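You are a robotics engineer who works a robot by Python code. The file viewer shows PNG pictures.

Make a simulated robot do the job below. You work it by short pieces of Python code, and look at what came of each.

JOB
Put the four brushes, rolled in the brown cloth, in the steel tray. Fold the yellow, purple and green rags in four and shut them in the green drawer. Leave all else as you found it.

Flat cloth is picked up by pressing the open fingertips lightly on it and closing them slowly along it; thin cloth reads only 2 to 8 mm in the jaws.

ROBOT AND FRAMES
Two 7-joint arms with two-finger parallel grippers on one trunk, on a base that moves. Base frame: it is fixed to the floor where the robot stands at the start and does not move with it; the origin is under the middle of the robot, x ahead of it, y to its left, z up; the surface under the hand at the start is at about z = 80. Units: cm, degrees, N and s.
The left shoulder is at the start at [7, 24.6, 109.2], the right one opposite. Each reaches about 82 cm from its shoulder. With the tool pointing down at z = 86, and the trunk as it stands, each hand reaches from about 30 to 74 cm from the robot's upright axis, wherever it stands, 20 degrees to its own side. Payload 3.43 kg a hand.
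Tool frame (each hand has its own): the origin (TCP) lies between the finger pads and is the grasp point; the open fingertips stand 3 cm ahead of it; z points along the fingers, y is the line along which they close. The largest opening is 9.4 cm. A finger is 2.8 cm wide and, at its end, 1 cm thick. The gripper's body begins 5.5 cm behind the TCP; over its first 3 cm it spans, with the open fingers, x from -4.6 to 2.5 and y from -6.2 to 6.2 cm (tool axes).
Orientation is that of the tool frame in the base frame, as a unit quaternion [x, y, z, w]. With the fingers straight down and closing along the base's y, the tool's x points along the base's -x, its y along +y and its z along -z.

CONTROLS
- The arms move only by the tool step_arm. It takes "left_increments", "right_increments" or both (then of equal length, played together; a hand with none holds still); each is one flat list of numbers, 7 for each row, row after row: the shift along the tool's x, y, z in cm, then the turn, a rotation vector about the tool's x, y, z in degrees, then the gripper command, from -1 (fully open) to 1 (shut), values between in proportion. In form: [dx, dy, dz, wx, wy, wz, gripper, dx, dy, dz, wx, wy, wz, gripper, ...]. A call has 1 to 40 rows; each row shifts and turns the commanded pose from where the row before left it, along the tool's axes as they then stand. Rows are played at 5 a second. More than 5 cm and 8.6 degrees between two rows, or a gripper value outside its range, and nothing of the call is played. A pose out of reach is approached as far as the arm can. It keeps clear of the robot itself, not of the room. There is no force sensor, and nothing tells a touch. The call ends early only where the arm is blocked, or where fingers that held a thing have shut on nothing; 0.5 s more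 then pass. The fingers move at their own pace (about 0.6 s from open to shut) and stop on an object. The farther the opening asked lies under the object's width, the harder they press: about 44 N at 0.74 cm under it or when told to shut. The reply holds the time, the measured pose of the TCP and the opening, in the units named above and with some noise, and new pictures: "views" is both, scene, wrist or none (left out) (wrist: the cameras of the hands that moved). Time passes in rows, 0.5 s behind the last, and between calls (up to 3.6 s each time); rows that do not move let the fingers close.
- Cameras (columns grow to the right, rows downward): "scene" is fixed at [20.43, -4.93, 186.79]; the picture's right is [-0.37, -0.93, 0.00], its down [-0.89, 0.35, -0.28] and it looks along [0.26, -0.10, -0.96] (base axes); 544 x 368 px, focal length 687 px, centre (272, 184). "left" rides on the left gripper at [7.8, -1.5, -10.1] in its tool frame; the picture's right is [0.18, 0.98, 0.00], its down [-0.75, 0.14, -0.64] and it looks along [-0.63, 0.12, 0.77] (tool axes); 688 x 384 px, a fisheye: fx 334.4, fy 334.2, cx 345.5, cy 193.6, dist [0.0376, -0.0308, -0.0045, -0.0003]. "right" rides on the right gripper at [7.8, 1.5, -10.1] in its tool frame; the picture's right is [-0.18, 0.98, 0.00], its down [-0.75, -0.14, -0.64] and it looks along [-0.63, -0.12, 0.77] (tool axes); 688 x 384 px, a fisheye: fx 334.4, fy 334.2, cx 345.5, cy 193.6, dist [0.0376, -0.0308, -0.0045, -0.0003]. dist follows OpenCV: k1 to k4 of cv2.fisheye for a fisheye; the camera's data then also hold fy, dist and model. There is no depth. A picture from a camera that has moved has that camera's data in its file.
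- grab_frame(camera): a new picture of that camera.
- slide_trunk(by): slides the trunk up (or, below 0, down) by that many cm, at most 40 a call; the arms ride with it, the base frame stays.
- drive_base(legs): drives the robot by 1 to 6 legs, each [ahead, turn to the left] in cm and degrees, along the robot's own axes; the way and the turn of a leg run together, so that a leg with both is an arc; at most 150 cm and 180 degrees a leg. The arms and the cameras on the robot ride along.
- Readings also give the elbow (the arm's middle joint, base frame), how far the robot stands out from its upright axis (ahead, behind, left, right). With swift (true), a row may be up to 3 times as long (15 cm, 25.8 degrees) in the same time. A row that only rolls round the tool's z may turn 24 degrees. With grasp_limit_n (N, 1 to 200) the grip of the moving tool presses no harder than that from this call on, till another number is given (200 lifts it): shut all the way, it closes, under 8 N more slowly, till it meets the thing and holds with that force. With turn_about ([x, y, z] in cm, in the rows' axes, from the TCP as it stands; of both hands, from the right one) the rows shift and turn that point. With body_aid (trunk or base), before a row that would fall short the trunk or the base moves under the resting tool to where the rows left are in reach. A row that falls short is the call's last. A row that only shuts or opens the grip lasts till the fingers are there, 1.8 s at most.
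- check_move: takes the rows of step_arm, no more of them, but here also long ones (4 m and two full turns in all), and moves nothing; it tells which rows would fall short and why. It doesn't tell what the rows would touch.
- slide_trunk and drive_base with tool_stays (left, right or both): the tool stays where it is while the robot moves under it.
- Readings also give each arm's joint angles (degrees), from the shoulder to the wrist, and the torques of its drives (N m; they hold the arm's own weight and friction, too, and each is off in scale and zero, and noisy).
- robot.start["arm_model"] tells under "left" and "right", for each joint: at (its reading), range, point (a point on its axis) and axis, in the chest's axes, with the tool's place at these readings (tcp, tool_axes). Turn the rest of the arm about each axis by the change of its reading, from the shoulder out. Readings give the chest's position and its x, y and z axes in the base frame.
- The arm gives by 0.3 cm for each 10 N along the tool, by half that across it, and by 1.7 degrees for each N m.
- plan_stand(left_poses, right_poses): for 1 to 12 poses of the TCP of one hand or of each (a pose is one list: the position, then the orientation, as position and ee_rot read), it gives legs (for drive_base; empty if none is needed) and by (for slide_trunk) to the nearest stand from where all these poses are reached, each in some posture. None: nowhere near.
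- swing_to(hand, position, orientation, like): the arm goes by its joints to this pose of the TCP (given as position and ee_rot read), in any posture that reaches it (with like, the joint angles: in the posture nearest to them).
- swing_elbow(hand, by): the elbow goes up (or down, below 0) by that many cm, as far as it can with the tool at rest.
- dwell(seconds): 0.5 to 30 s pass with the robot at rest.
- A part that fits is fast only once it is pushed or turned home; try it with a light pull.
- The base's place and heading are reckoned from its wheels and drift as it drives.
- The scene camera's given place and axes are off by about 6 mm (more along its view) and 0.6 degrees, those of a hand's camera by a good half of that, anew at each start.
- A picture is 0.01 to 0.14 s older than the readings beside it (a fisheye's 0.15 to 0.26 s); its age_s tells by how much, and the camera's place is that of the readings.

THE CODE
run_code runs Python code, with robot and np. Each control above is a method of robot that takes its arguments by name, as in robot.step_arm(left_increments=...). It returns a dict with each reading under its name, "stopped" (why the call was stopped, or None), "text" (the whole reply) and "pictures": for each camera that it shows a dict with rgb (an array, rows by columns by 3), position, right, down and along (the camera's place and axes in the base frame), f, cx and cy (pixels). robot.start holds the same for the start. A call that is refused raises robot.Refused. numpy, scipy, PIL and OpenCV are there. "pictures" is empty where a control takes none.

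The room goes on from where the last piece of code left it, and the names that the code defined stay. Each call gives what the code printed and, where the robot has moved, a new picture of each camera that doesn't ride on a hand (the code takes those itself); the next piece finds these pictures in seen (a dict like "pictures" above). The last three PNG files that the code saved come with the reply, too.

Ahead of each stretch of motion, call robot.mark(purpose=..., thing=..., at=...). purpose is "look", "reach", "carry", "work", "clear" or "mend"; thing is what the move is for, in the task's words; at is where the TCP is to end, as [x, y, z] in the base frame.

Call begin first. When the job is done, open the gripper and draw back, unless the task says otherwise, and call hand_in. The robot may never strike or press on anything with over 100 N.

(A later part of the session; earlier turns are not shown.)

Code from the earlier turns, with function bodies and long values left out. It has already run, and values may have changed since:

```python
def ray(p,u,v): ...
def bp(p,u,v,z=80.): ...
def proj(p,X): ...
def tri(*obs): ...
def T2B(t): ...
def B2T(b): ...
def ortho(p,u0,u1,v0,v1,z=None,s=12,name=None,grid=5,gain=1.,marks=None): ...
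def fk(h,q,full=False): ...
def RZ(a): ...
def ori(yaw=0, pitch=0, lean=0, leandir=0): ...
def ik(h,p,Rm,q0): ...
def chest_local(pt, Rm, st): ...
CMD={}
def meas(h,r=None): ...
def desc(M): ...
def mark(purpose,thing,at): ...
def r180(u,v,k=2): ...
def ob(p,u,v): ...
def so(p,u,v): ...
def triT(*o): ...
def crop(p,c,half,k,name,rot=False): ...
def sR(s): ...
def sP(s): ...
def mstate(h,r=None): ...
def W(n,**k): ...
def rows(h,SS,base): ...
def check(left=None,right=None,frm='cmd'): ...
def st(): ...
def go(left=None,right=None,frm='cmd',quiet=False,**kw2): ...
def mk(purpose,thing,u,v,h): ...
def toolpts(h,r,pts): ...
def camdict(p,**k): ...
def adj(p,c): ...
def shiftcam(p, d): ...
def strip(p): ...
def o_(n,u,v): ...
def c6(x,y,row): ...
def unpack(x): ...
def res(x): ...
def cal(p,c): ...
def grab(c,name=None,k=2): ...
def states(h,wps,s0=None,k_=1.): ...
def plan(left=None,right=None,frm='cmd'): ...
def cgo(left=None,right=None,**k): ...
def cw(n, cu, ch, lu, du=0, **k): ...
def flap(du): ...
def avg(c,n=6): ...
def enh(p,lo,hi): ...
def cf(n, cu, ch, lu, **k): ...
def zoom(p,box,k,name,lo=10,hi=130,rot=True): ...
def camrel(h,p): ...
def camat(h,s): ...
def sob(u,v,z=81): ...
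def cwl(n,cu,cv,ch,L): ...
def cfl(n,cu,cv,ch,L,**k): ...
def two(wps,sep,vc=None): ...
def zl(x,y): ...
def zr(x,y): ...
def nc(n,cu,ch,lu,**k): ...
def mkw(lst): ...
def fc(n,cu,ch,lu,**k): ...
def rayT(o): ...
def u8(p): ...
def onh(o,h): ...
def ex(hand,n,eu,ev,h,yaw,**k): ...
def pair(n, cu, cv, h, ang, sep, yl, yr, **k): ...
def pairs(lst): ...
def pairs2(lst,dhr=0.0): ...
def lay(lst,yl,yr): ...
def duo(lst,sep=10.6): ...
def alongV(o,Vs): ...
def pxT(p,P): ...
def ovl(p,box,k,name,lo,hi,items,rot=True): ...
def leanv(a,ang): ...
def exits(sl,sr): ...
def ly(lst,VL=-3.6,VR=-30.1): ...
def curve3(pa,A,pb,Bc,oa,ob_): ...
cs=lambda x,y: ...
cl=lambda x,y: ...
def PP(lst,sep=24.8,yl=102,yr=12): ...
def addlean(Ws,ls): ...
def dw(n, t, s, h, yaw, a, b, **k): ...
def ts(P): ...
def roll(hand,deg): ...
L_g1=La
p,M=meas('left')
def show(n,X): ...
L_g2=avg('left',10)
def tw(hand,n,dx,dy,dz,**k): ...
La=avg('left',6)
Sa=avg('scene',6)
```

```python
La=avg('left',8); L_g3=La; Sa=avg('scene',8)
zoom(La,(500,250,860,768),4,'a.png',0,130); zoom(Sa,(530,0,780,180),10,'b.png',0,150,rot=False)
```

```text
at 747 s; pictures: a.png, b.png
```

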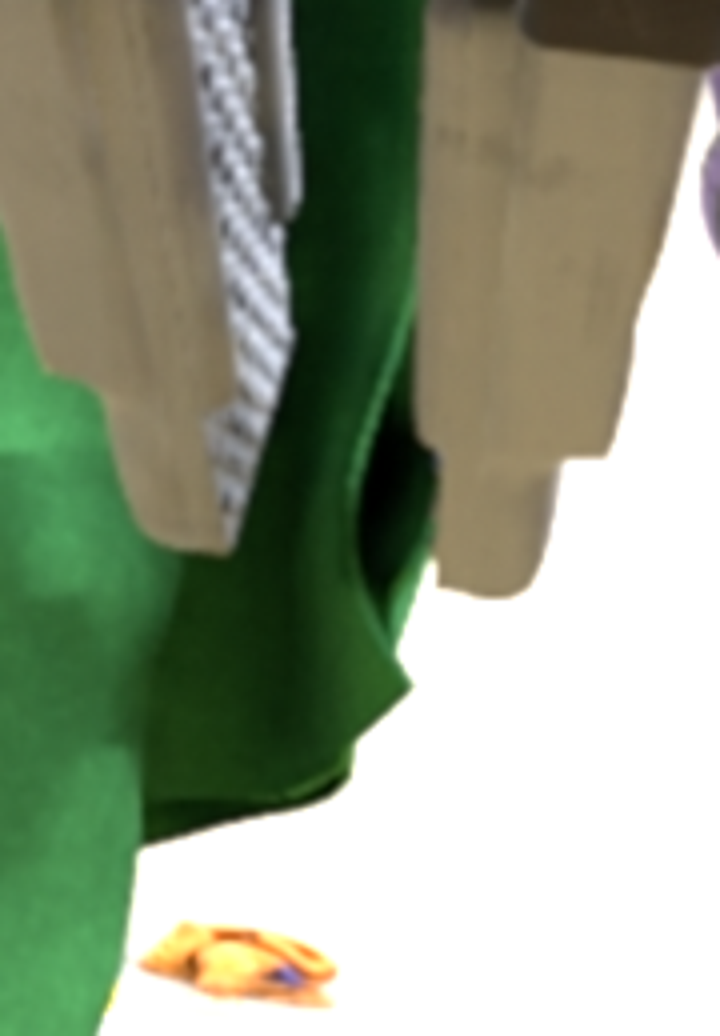

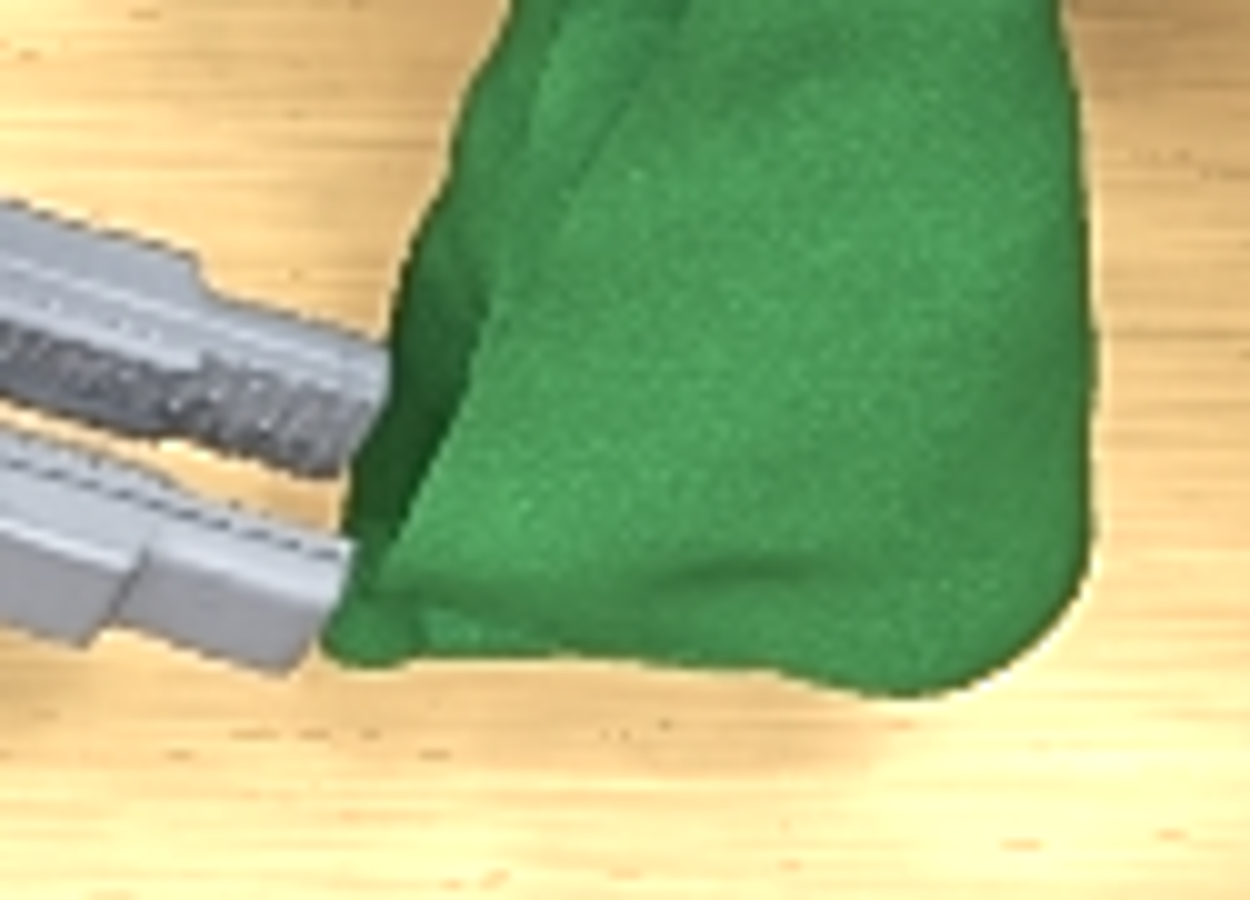

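```python
p,M=meas('left')
for h in (19,19.5,20): P=onh(so(Sa,607,117),h); print('outer',P,np.round(M.T@(P-p),1))
for P in alongV(ob(La,706,593),[1.5,1,0.5,0,-0.5,-1]): print('inner',P,np.round(M.T@(P-p),1))
it=[(P,'red',str(P[1])) for P in alongV(ob(La,706,593),[1.5,0.5,-0.5])]+[(p+M@np.array([x,y,3]),'cyan','') for x in(-1.2,1.2) for y in (-1,1,-2,2)]+[(P,'yellow',str(P[1])) for P in alongV(ob(La,676,500),[1,0,-1])]
ovl(Sa,(530,40,690,160),16,'b.png',0,150,it,rot=False)
ovl(La,(560,380,820,700),7,'a.png',0,130,[(p+M@np.array([x,y,3]),'cyan','') for x in(-1.2,1.2) for y in (-1,1)]+[(onh(so(Sa,607,117),h),'red',str(h)) for h in (19,20)])
```

```text
outer [65.4  0.1 99. ] [ 0.9 -0.3  4.1]
outer [65.1  0.1 99.5] [ 0.4 -0.6  4. ]
outer [ 64.9   0.2 100. ] [-0.  -0.8  3.8]
inner [64.9  1.5 97.7] [ 2.5 -1.1  3.1]
inner [64.8  1.  97.8] [ 2.3 -1.1  3.6]
inner [64.8  0.5 97.9] [ 2.1 -1.   4.1]
inner [64.7  0.  97.9] [ 2.  -1.   4.6]
inner [64.6 -0.5 98. ] [ 1.7 -1.   5. ]
inner [64.6 -1.  98.1] [ 1.5 -0.9  5.5]
at 747 s; pictures: b.png, a.png
```

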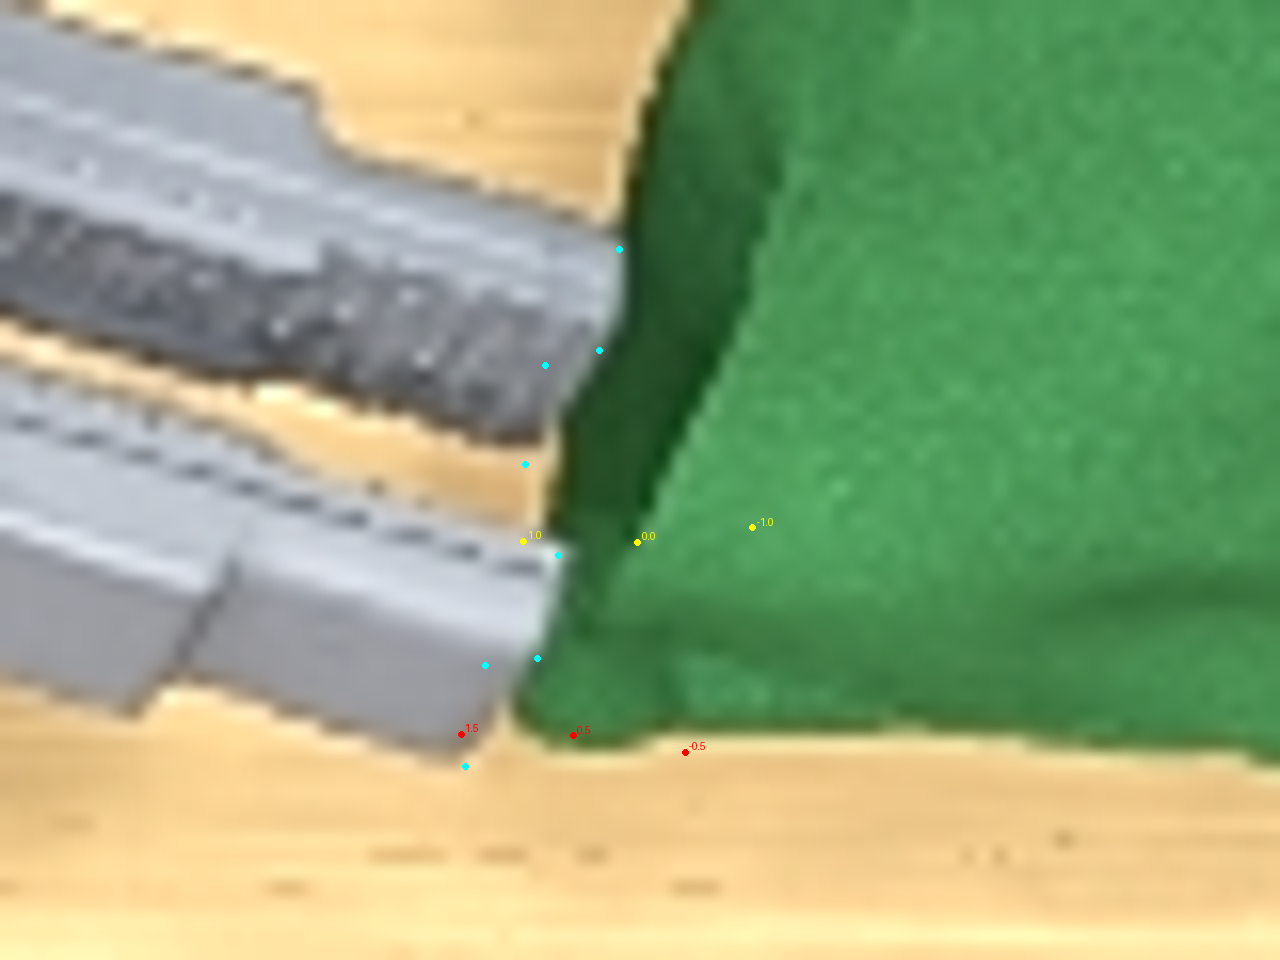

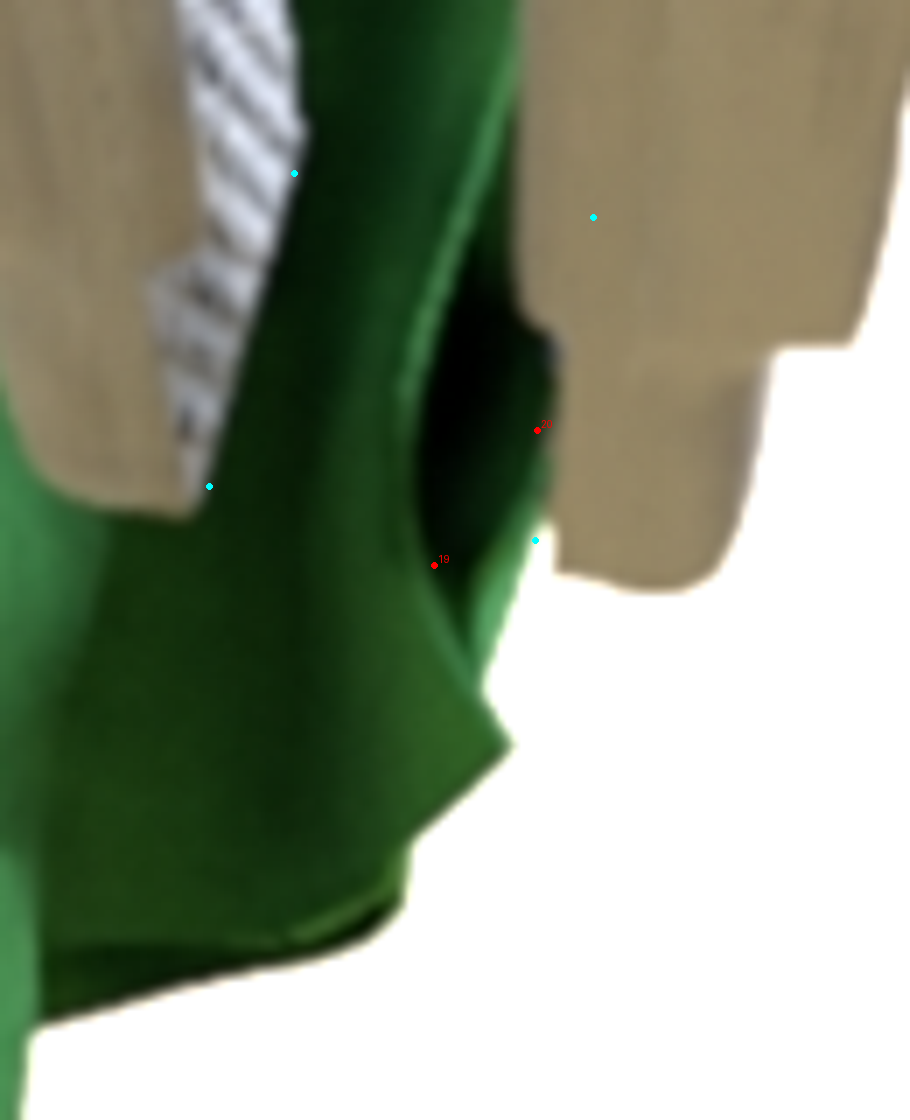

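```python
cgo([tw('left',4,0,-0.8,-1.0)]); robot.dwell(seconds=1.0)
La=avg('left',8); L_g3=La; Sa=avg('scene',8); p,M=meas('left')
ovl(Sa,(530,40,690,160),16,'b.png',0,150,[],rot=False)
ovl(La,(560,380,820,700),7,'a.png',0,130,[])
```

```text
check: every row is in reach
left meas [ 65.21   1.92  20.36 259.92 -13.28 -74.88   1.97] err [ 0.02 -0.   -0.12 -0.08 -0.08 -0.03] q [ 85.  48.  90. 101. 145.  56.  84.] tq [13.12  1.24  9.31  0.76  0.56  0.1  -0.03]
right meas [ 65.55  -3.91  43.46 176.12  14.69   6.99   0.26] err [-0.06 -0.01 -0.04  0.12 -0.31 -0.01] q [ 125.   26.  104.   79.  -16. -141.  -60.] tq [12.45 -0.43  4.74 -2.1  -0.22 -0.22 -0.05]
t 747.9 chest z 109.13 stopped None
at 750 s; pictures: scene, b.png, a.png
```

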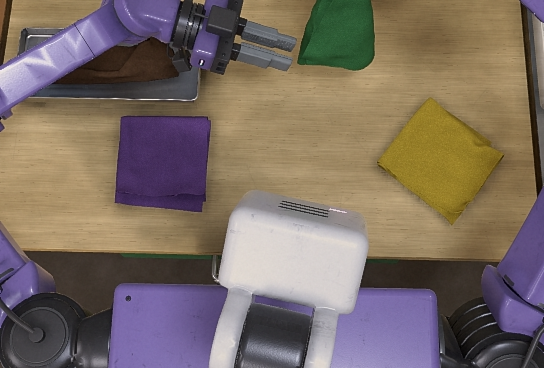

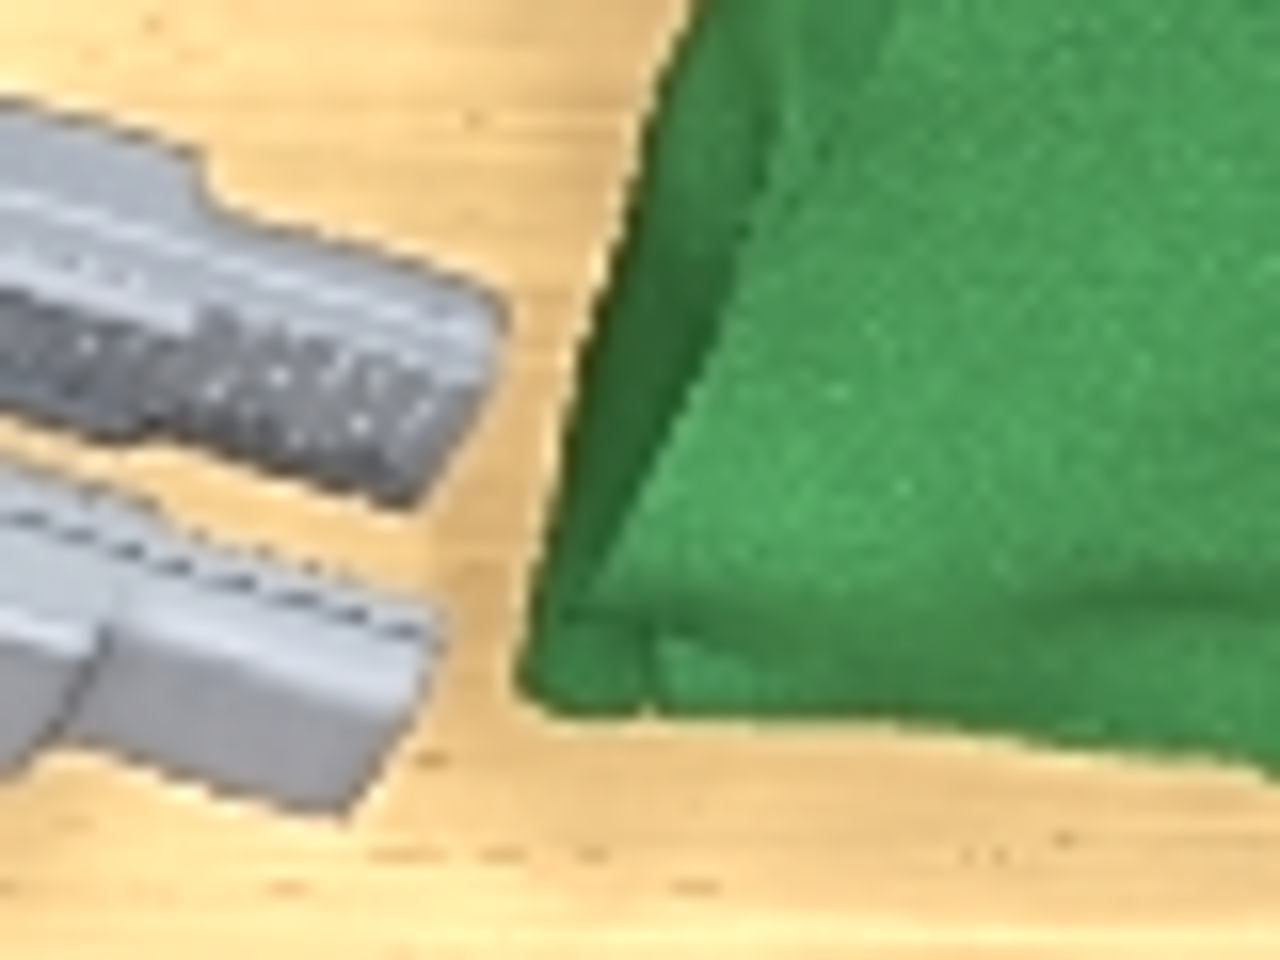

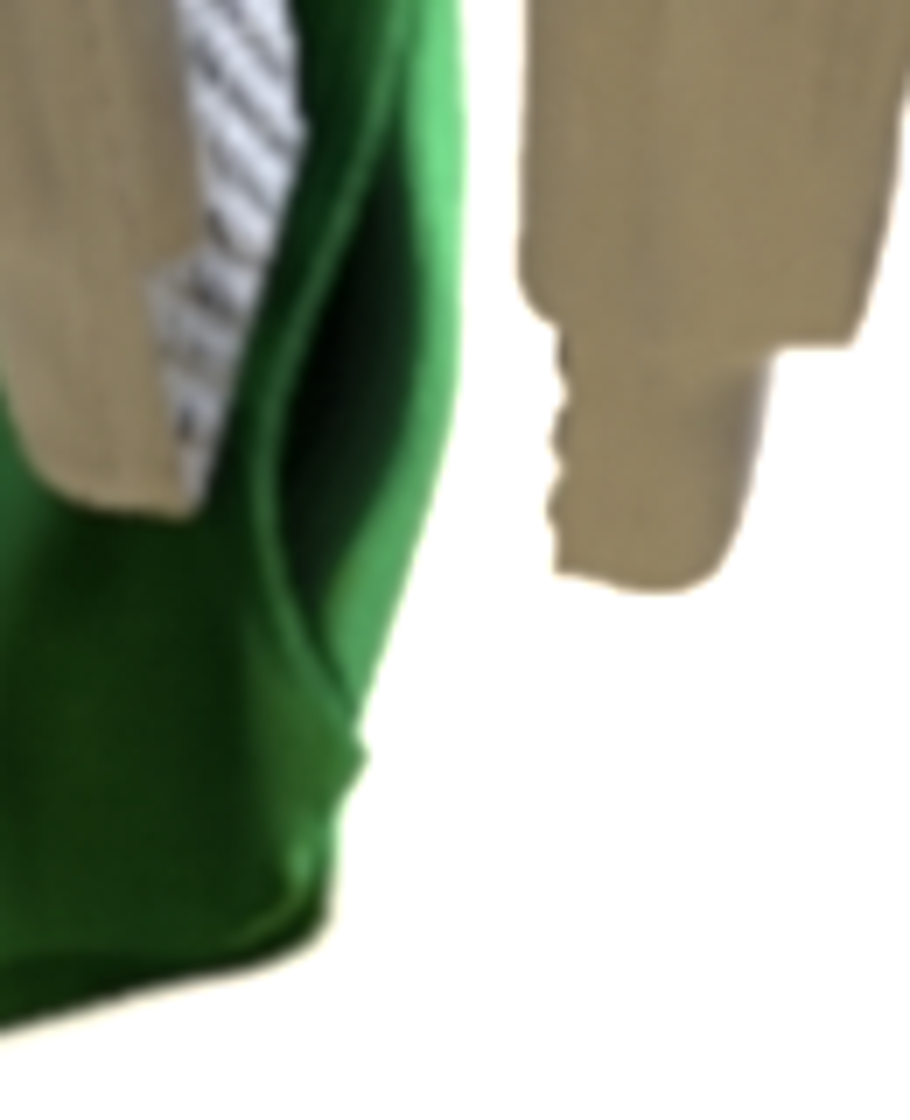

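```python
show('outer',triT(ob(La,653,554),so(Sa,602,117)))
show('inner',triT(ob(La,665,596),so(Sa,595.5,126)))
print('inner edge'); c=curve3(La,[(660,430),(645,465),(636,500),(636,530),(644,562),(660,586)],Sa,[(612,55),(607,70),(602,88),(599,103),(596,116),(594.5,126)],ob,so)
print(np.round((c-p)@M,1))
print('outer edge'); c=curve3(La,[(676,430),(680,470),(677,505),(665,530),(655,548)],Sa,[(627,55),(622,75),(617,88),(610,101),(602,117)],ob,so)
print(np.round((c-p)@M,1))
```

```text
outer [65.4  0.5 98.9] [0.06, 0.06] tool [1.1 0.4 4.7]
inner [65.   0.9 98. ] [0.15, 0.15] tool [ 2.1 -0.   4.6]
inner edge
[ 65.7   0.7 101.9] 0.0 65
[ 65.9   0.7 100.9] 0.0 72
[ 66.    0.7 100. ] 0.0 81
[65.8  0.8 99.3] 0.0 92
[65.5  0.9 98.6] 0.01 106
[65.1  1.  98.1] 0.04 119
[[-1.8  0.7  3.8]
 [-0.8  0.9  3.9]
 [ 0.1  1.   4.1]
 [ 0.8  0.8  4.2]
 [ 1.5  0.5  4.3]
 [ 2.   0.   4.5]]
outer edge
[ 65.3  -0.1 102.3] 0.0 78
[ 65.    0.3 101.1] 0.0 101
[ 65.    0.5 100.2] 0.0 115
[65.1  0.5 99.5] 0.0 119
[65.3  0.5 99. ] 0.04 119
[[-2.3  0.5  4.5]
 [-1.1  0.1  4.4]
 [-0.2  0.   4.5]
 [ 0.5  0.2  4.6]
 [ 0.9  0.4  4.7]]
at 750 s; pictures: none, as the robot has not moved
```

```python
s0=CMD['left'].copy(); M0=sR(s0); off=M0.T@(p-sP(s0)); print(off)
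def tw0(n,dx,dy,dz,**k):
    d=M0@np.array([dx,dy,dz]); return W(n,u=s0[0]+d[0],v=s0[1]+d[1],h=s0[2]+d[2],**k)
mk('reach','green rag',66.8,0,20)
cgo([tw0(2,0,1.2,0.3),tw0(3,0,1.25,1.4),tw0(5,0,3.0,1.6)]); robot.dwell(seconds=0.5)
La=avg('left',8); Sa=avg('scene',8); p,M=meas('left')
ovl(Sa,(530,20,730,170),12,'b.png',0,150,[],rot=False)
ovl(La,(560,380,860,700),7,'a.png',0,130,[])
```

```text
[0.12 0.02 0.03]
check: every row is in reach
left meas [ 67.92  -0.13  19.99 259.92 -13.28 -74.88   1.97] err [ 0.05 -0.   -0.1  -0.08 -0.08 -0.03] q [ 85.  41.  90.  93. 145.  58.  83.] tq [13.9   0.12  9.51  0.55  0.57  0.15 -0.04]
right meas [ 65.55  -3.91  43.46 176.12  14.69   6.99   0.26] err [-0.06 -0.01 -0.04  0.12 -0.31 -0.01] q [ 125.   26.  104.   79.  -16. -141.  -60.] tq [12.34 -0.34  4.85 -2.04 -0.21 -0.21 -0.04]
t 752.5 chest z 109.13 stopped None
at 753 s; pictures: scene, b.png, a.png
```

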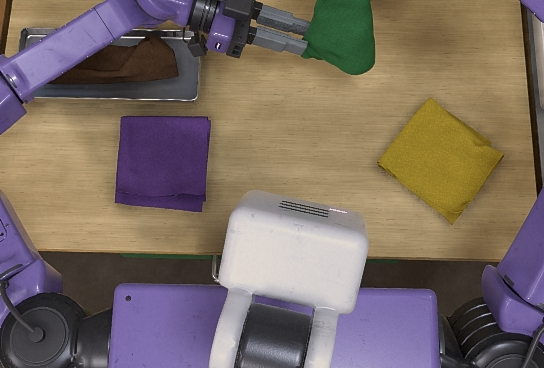

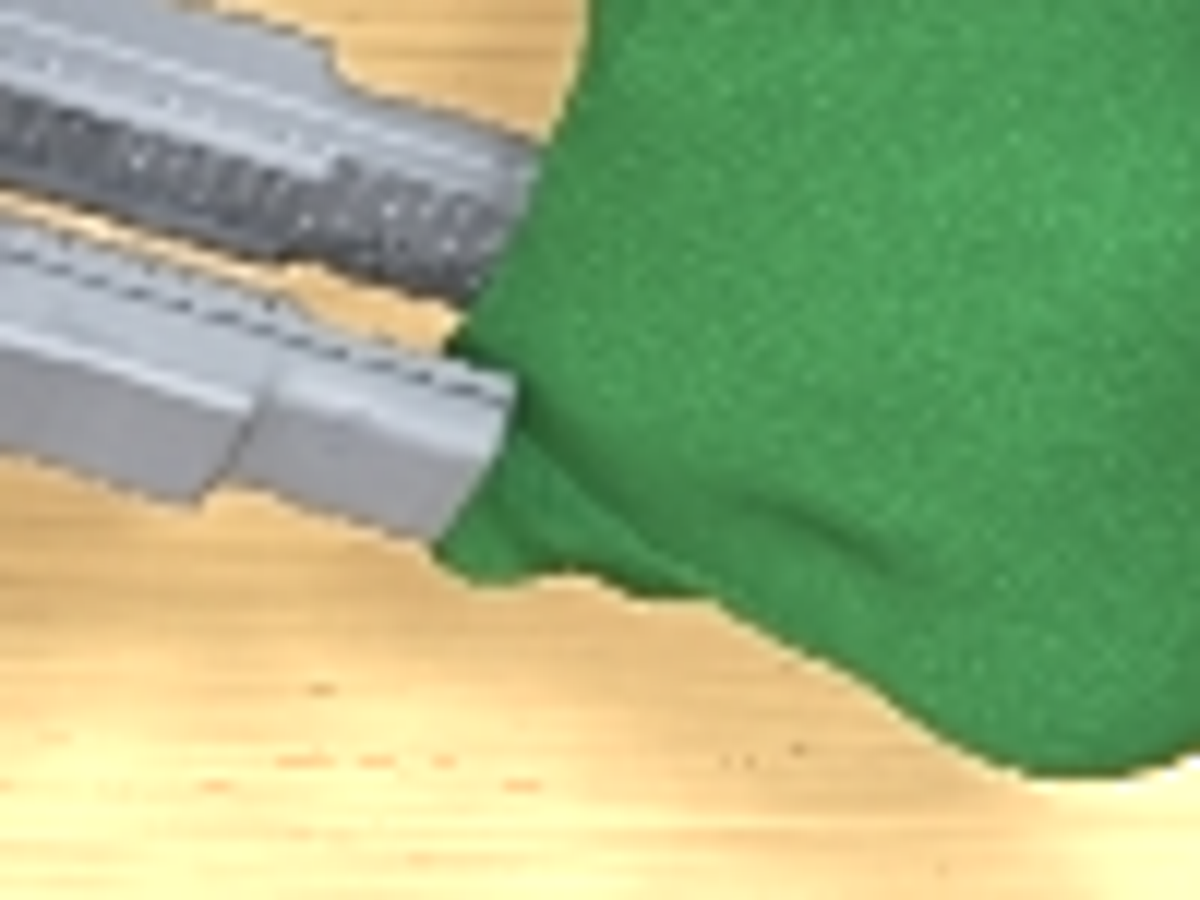

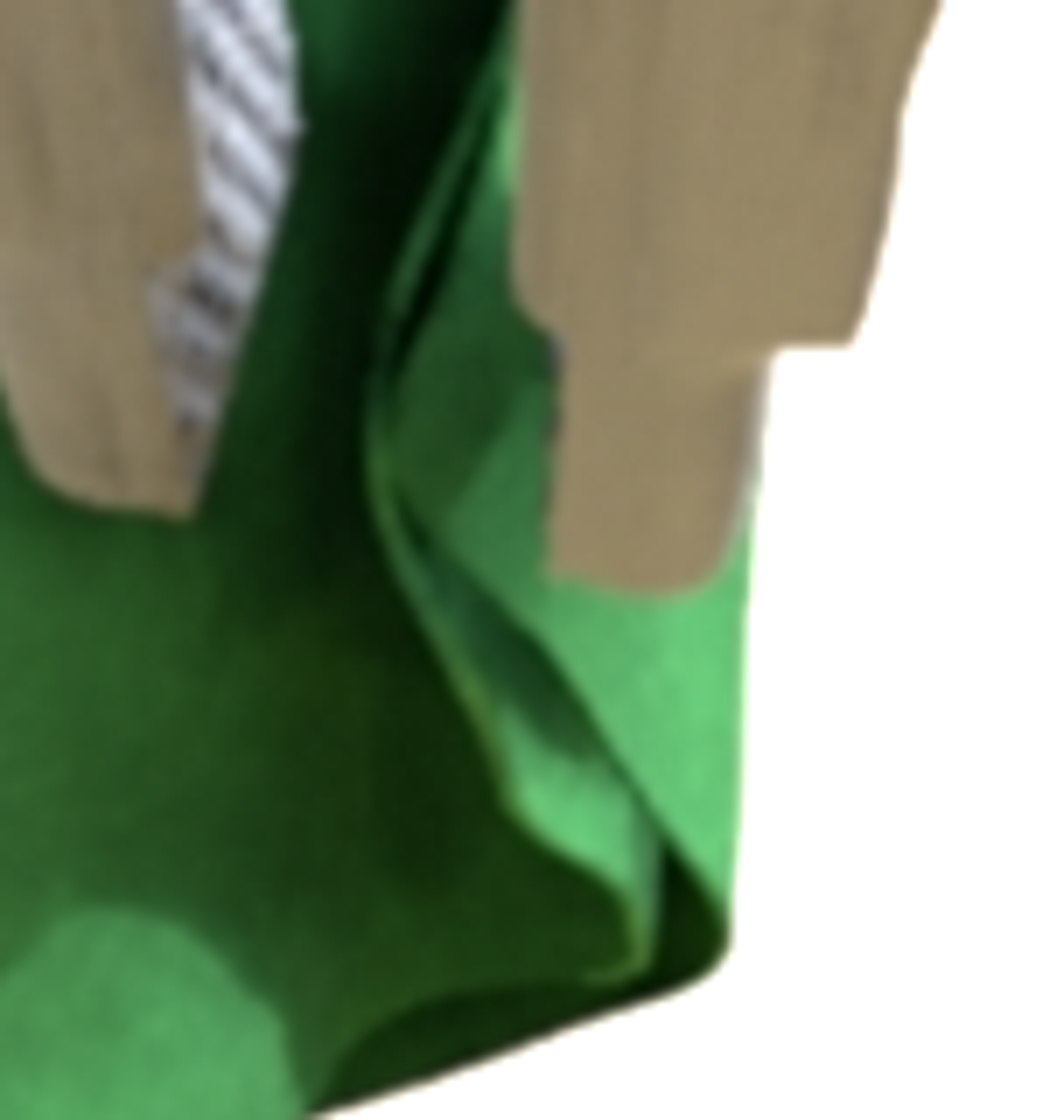

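```python
La=avg('left',10); Sa=avg('scene',10); p,M=meas('left')
show('outer',triT(ob(La,670,508),so(Sa,604.2,78.3)))
show('inner corner',triT(ob(La,698,582),so(Sa,603,111)))
it=[(p+M@np.array([x,y,z]),c,'') for x,c in((-1.3,'cyan'),(0,'red'),(1.3,'yellow')) for y in (0,) for z in (2,3,4)]
ovl(Sa,(560,30,680,130),20,'b.png',0,130,it,rot=False)
ovl(La,(620,390,780,640),9,'a.png',0,90,it)
```

```text
outer [68.1  0.3 99.3] [0.17, 0.17] tool [0.8 0.1 2.7]
inner corner [66.9  0.3 97.6] [0.28, 0.28] tool [ 2.4 -1.1  3.3]
at 753 s; pictures: b.png, a.png
```

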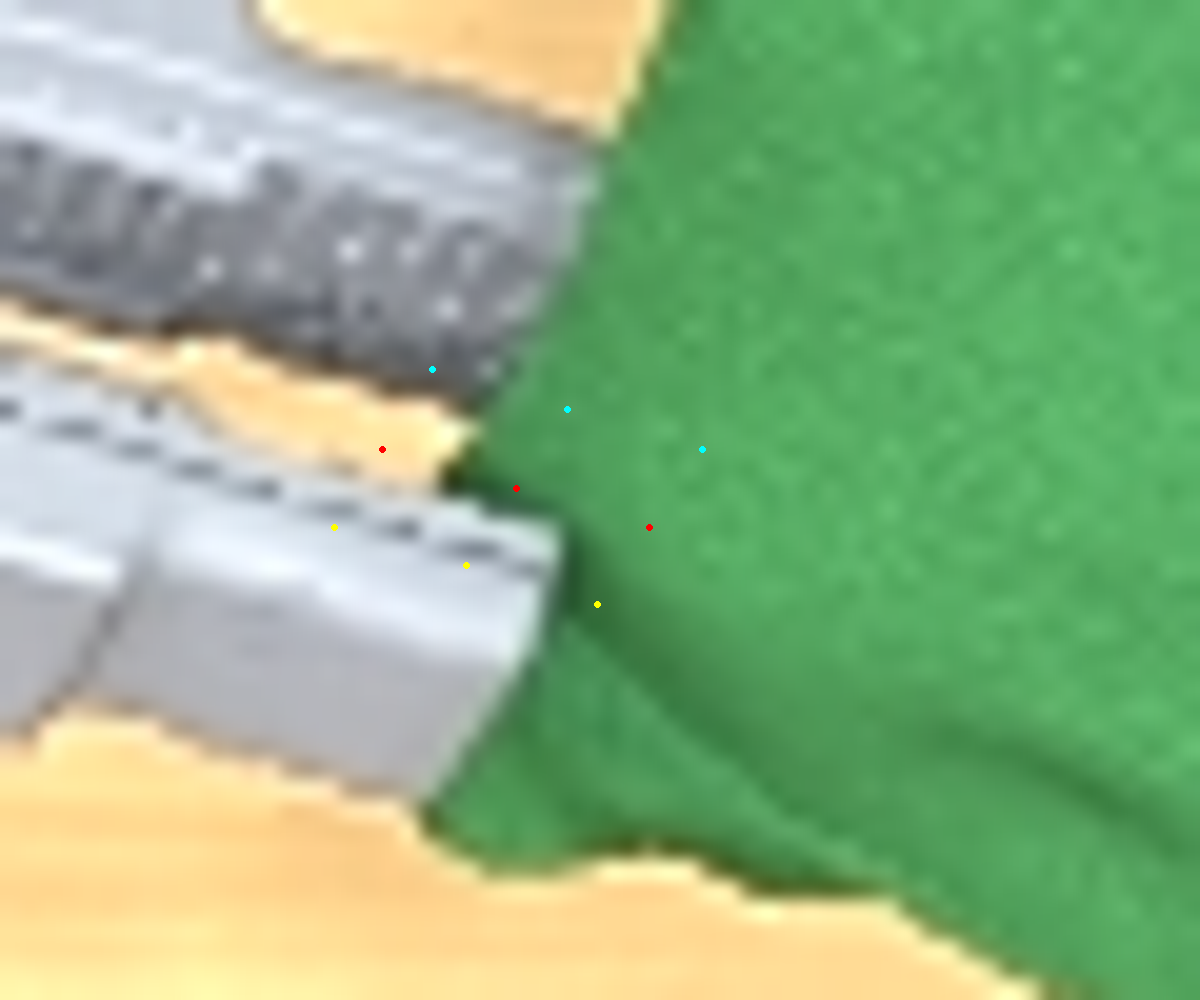

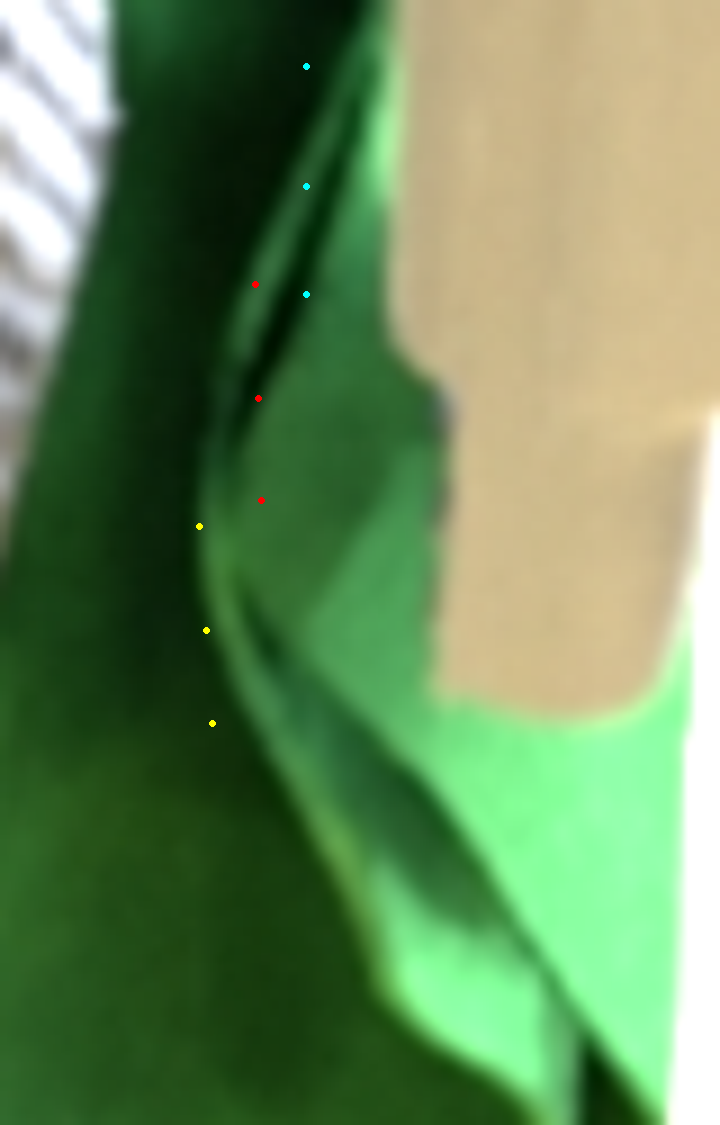

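```python
zs=lambda x,y:(560+x/10,30+y/10); zl=lambda x,y:(620+x/4.5,390+y/4.5)
print('outer hem'); c1=curve3(La,[zl(*q) for q in((250,610),(330,690),(420,780),(490,880),(560,990),(640,1090))],Sa,[zs(*q) for q in((450,480),(520,570),(600,655),(700,745),(800,825),(900,900),(1000,975),(1150,1050))],ob,so)
print(np.round((c1-p)@M,1))
print('inner hem'); c2=curve3(La,[zl(*q) for q in((280,740),(345,860),(385,1000),(450,1060),(530,1110))],Sa,[zs(*q) for q in((400,720),(425,820),(480,868),(560,870),(650,852),(760,888),(880,892))],ob,so)
print(np.round((c2-p)@M,1))
```

```text
outer hem
[67.8 -0.2 99. ] 0.01 15
[67.3 -0.8 98.8] 0.01 29
[66.6 -1.6 98.5] 0.0 48
[66.  -2.4 98.2] 0.01 68
[65.3 -3.5 97.8] 0.01 93
[64.6 -4.7 97.5] 0.15 117
[[ 1.  -0.1  3.4]
 [ 1.  -0.5  4. ]
 [ 1.  -1.   4.9]
 [ 1.1 -1.5  5.9]
 [ 1.2 -2.   7.2]
 [ 1.2 -2.4  8.5]]
inner hem
[67.3  0.6 98.1] 0.26 0
[67.2  0.6 97.7] 0.0 1
[66.9  0.5 97.1] 0.01 16
[66.5  0.1 97. ] 0.0 32
[66.2 -0.  96.9] 0.19 37
[[ 2.  -0.7  2.9]
 [ 2.3 -0.8  3. ]
 [ 2.9 -1.1  3.3]
 [ 2.9 -1.4  3.8]
 [ 3.  -1.7  3.9]]
at 753 s; pictures: none, as the robot has not moved
```

```python
s0=CMD['left'].copy(); M0=sR(s0)
cgo([tw0(2,0.6,-0.7,-0.9,w=2.8),tw0(4,2.9,-1.4,-0.9,w=3.0)]); robot.dwell(seconds=0.8)
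La=avg('left',8); Sa=avg('scene',8); p,M=meas('left')
ovl(Sa,(550,50,690,160),18,'b.png',0,130,[],rot=False)
ovl(La,(560,330,860,650),7,'a.png',0,130,[])
```

```text
check: every row is in reach
left meas [ 66.84   1.68  17.39 260.12 -13.15 -74.93   3.07] err [ 0.07  0.01 -0.1   0.12  0.04 -0.08] q [ 82.  45.  90.  96. 145.  57.  80.] tq [13.17  0.24  8.93  0.5   0.56  0.15 -0.03]
right meas [ 65.55  -3.9   43.45 176.12  14.69   6.99   0.26] err [-0.05 -0.   -0.05  0.12 -0.31 -0.01] q [ 125.   26.  104.   79.  -16. -141.  -60.] tq [12.52 -0.44  4.81 -2.11 -0.24 -0.24 -0.05]
t 755.1 chest z 109.13 stopped None
at 756 s; pictures: scene, b.png, a.png
```

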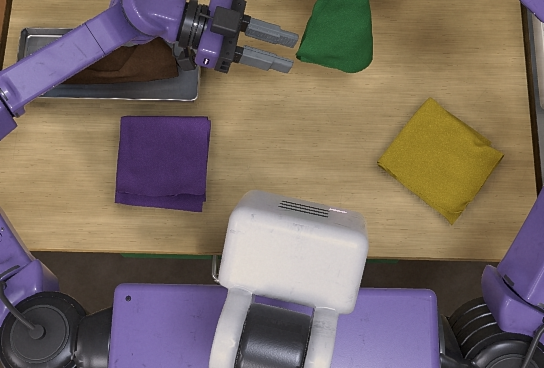

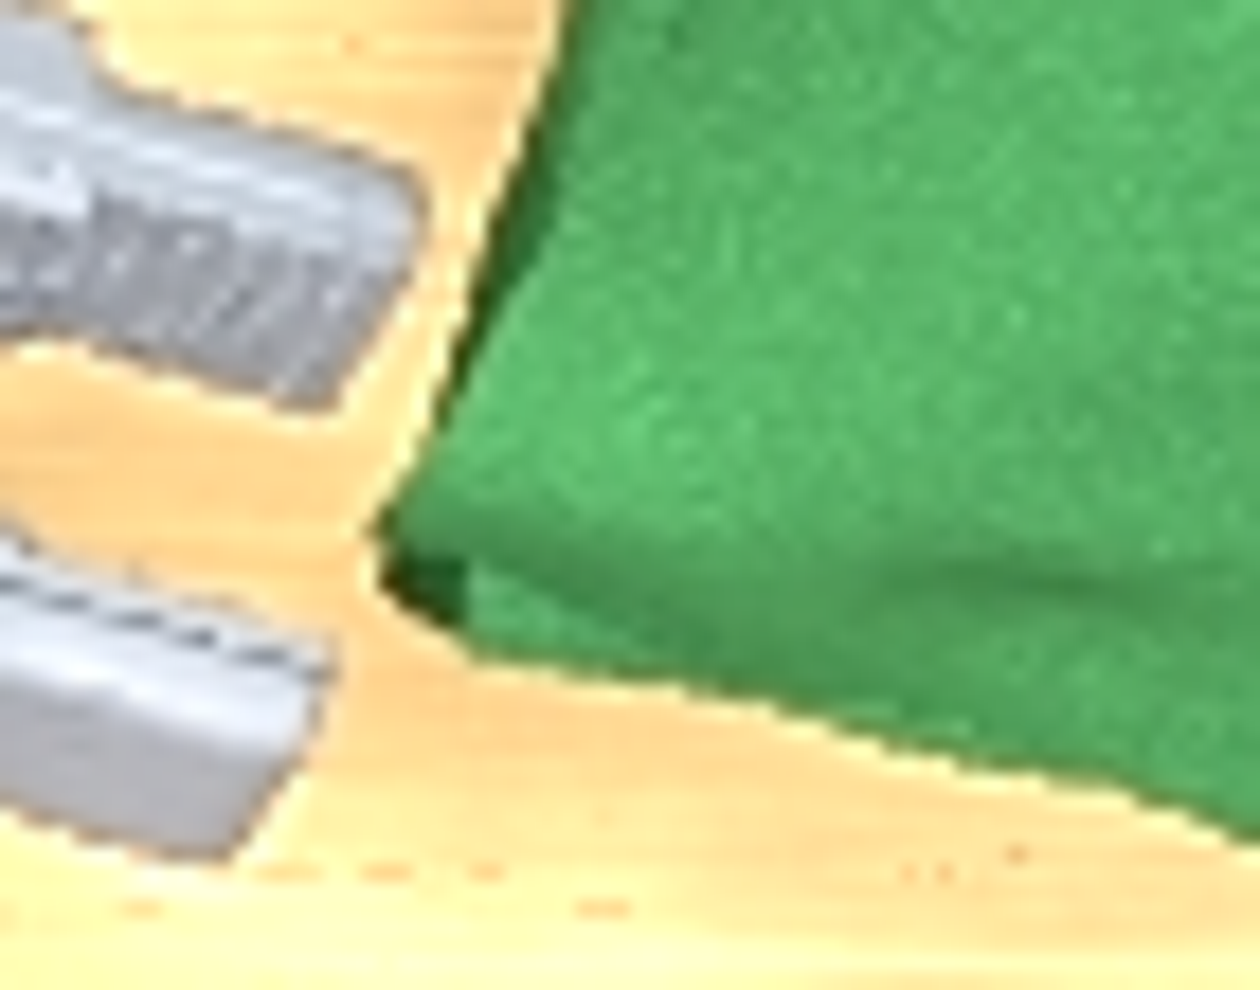

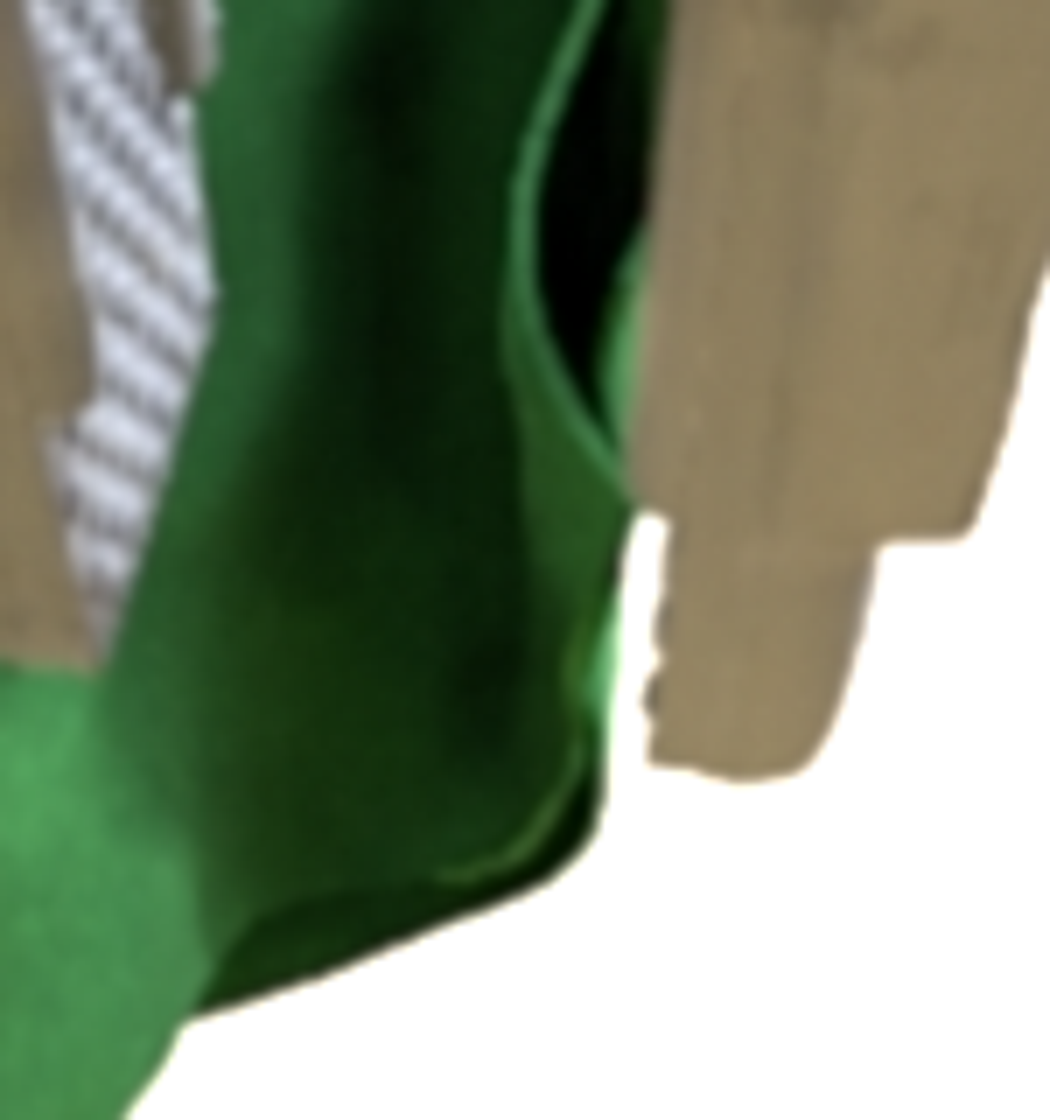

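```python
show('inner',triT(ob(La,741.4,474.3),so(Sa,592.2,113.9)))
show('outer',triT(ob(La,731.5,440),so(Sa,591,108.5)))
L_g5=La
for P in alongV(ob(La,741.4,474.3),[2,1.5,1,0.5,0]): print(P,np.round(M.T@(P-p),1))
for q in ((724,520),(724,540),(705,578),(685,581)): print(q,[np.round(M.T@(P-p),1) for P in alongV(ob(La,*q),[0,-2,-4])])
```

```text
inner [65.7  1.2 98.1] [0.37, 0.37] tool [-0.9 -1.1  3.5]
outer [65.9  1.2 98.8] [0.22, 0.22] tool [-1.5 -0.8  3.2]
[65.5  2.  97.7] [-0.3 -1.4  2.8]
[65.4  1.5 97.8] [-0.5 -1.4  3.3]
[65.3  1.  98. ] [-0.8 -1.4  3.8]
[65.2  0.5 98.2] [-1.1 -1.4  4.2]
[65.2 -0.  98.3] [-1.3 -1.3  4.7]
(724, 520) [array([-0.2, -1.1,  4.9]), array([-1.1, -1.1,  6.8]), array([-2.1, -1. ,  8.6])]
(724, 540) [array([ 0.3, -1.2,  5.1]), array([-0.7, -1.2,  6.9]), array([-1.5, -1.1,  8.8])]
(705, 578) [array([ 1.3, -0.9,  5.2]), array([ 0.5, -0.8,  7.1]), array([-0.4, -0.7,  9. ])]
(685, 581) [array([ 1.5, -0.4,  5.2]), array([ 0.7, -0.3,  7.1]), array([-0. , -0.1,  9. ])]
at 756 s; pictures: none, as the robot has not moved
```

```python
s0=CMD['left'].copy(); M0=sR(s0)
mk('reach','green rag',65.2,-0.9,17)
cgo([tw0(2,-0.1,-1.15,0.2),tw0(4,-0.1,-1.15,2.65)]); robot.dwell(seconds=0.8)
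La=avg('left',8); Sa=avg('scene',8); p,M=meas('left')
it=[(p+M@np.array([x,y,z]),c,'') for x,c in((-1.3,'cyan'),(0,'red'),(1.3,'yellow')) for y in (0,) for z in (1,2,3)]
ovl(Sa,(550,50,690,160),18,'b.png',0,130,it,rot=False)
ovl(La,(560,300,860,620),7,'a.png',0,130,it)
```

```text
check: every row is in reach
left meas [ 65.21  -0.69  16.86 259.99 -13.24 -74.95   3.07] err [ 0.03 -0.01 -0.09 -0.01 -0.05 -0.1 ] q [ 82.  44.  89.  99. 145.  52.  82.] tq [13.59  0.38  9.43  0.92  0.54 -0.03  0.  ]
right meas [ 65.55  -3.9   43.45 176.12  14.69   6.99   0.26] err [-0.05 -0.   -0.05  0.12 -0.31 -0.01] q [ 125.   26.  104.   79.  -16. -141.  -60.] tq [12.36 -0.38  4.82 -2.02 -0.18 -0.21 -0.05]
t 758.0 chest z 109.13 stopped None
at 759 s; pictures: scene, b.png, a.png
```

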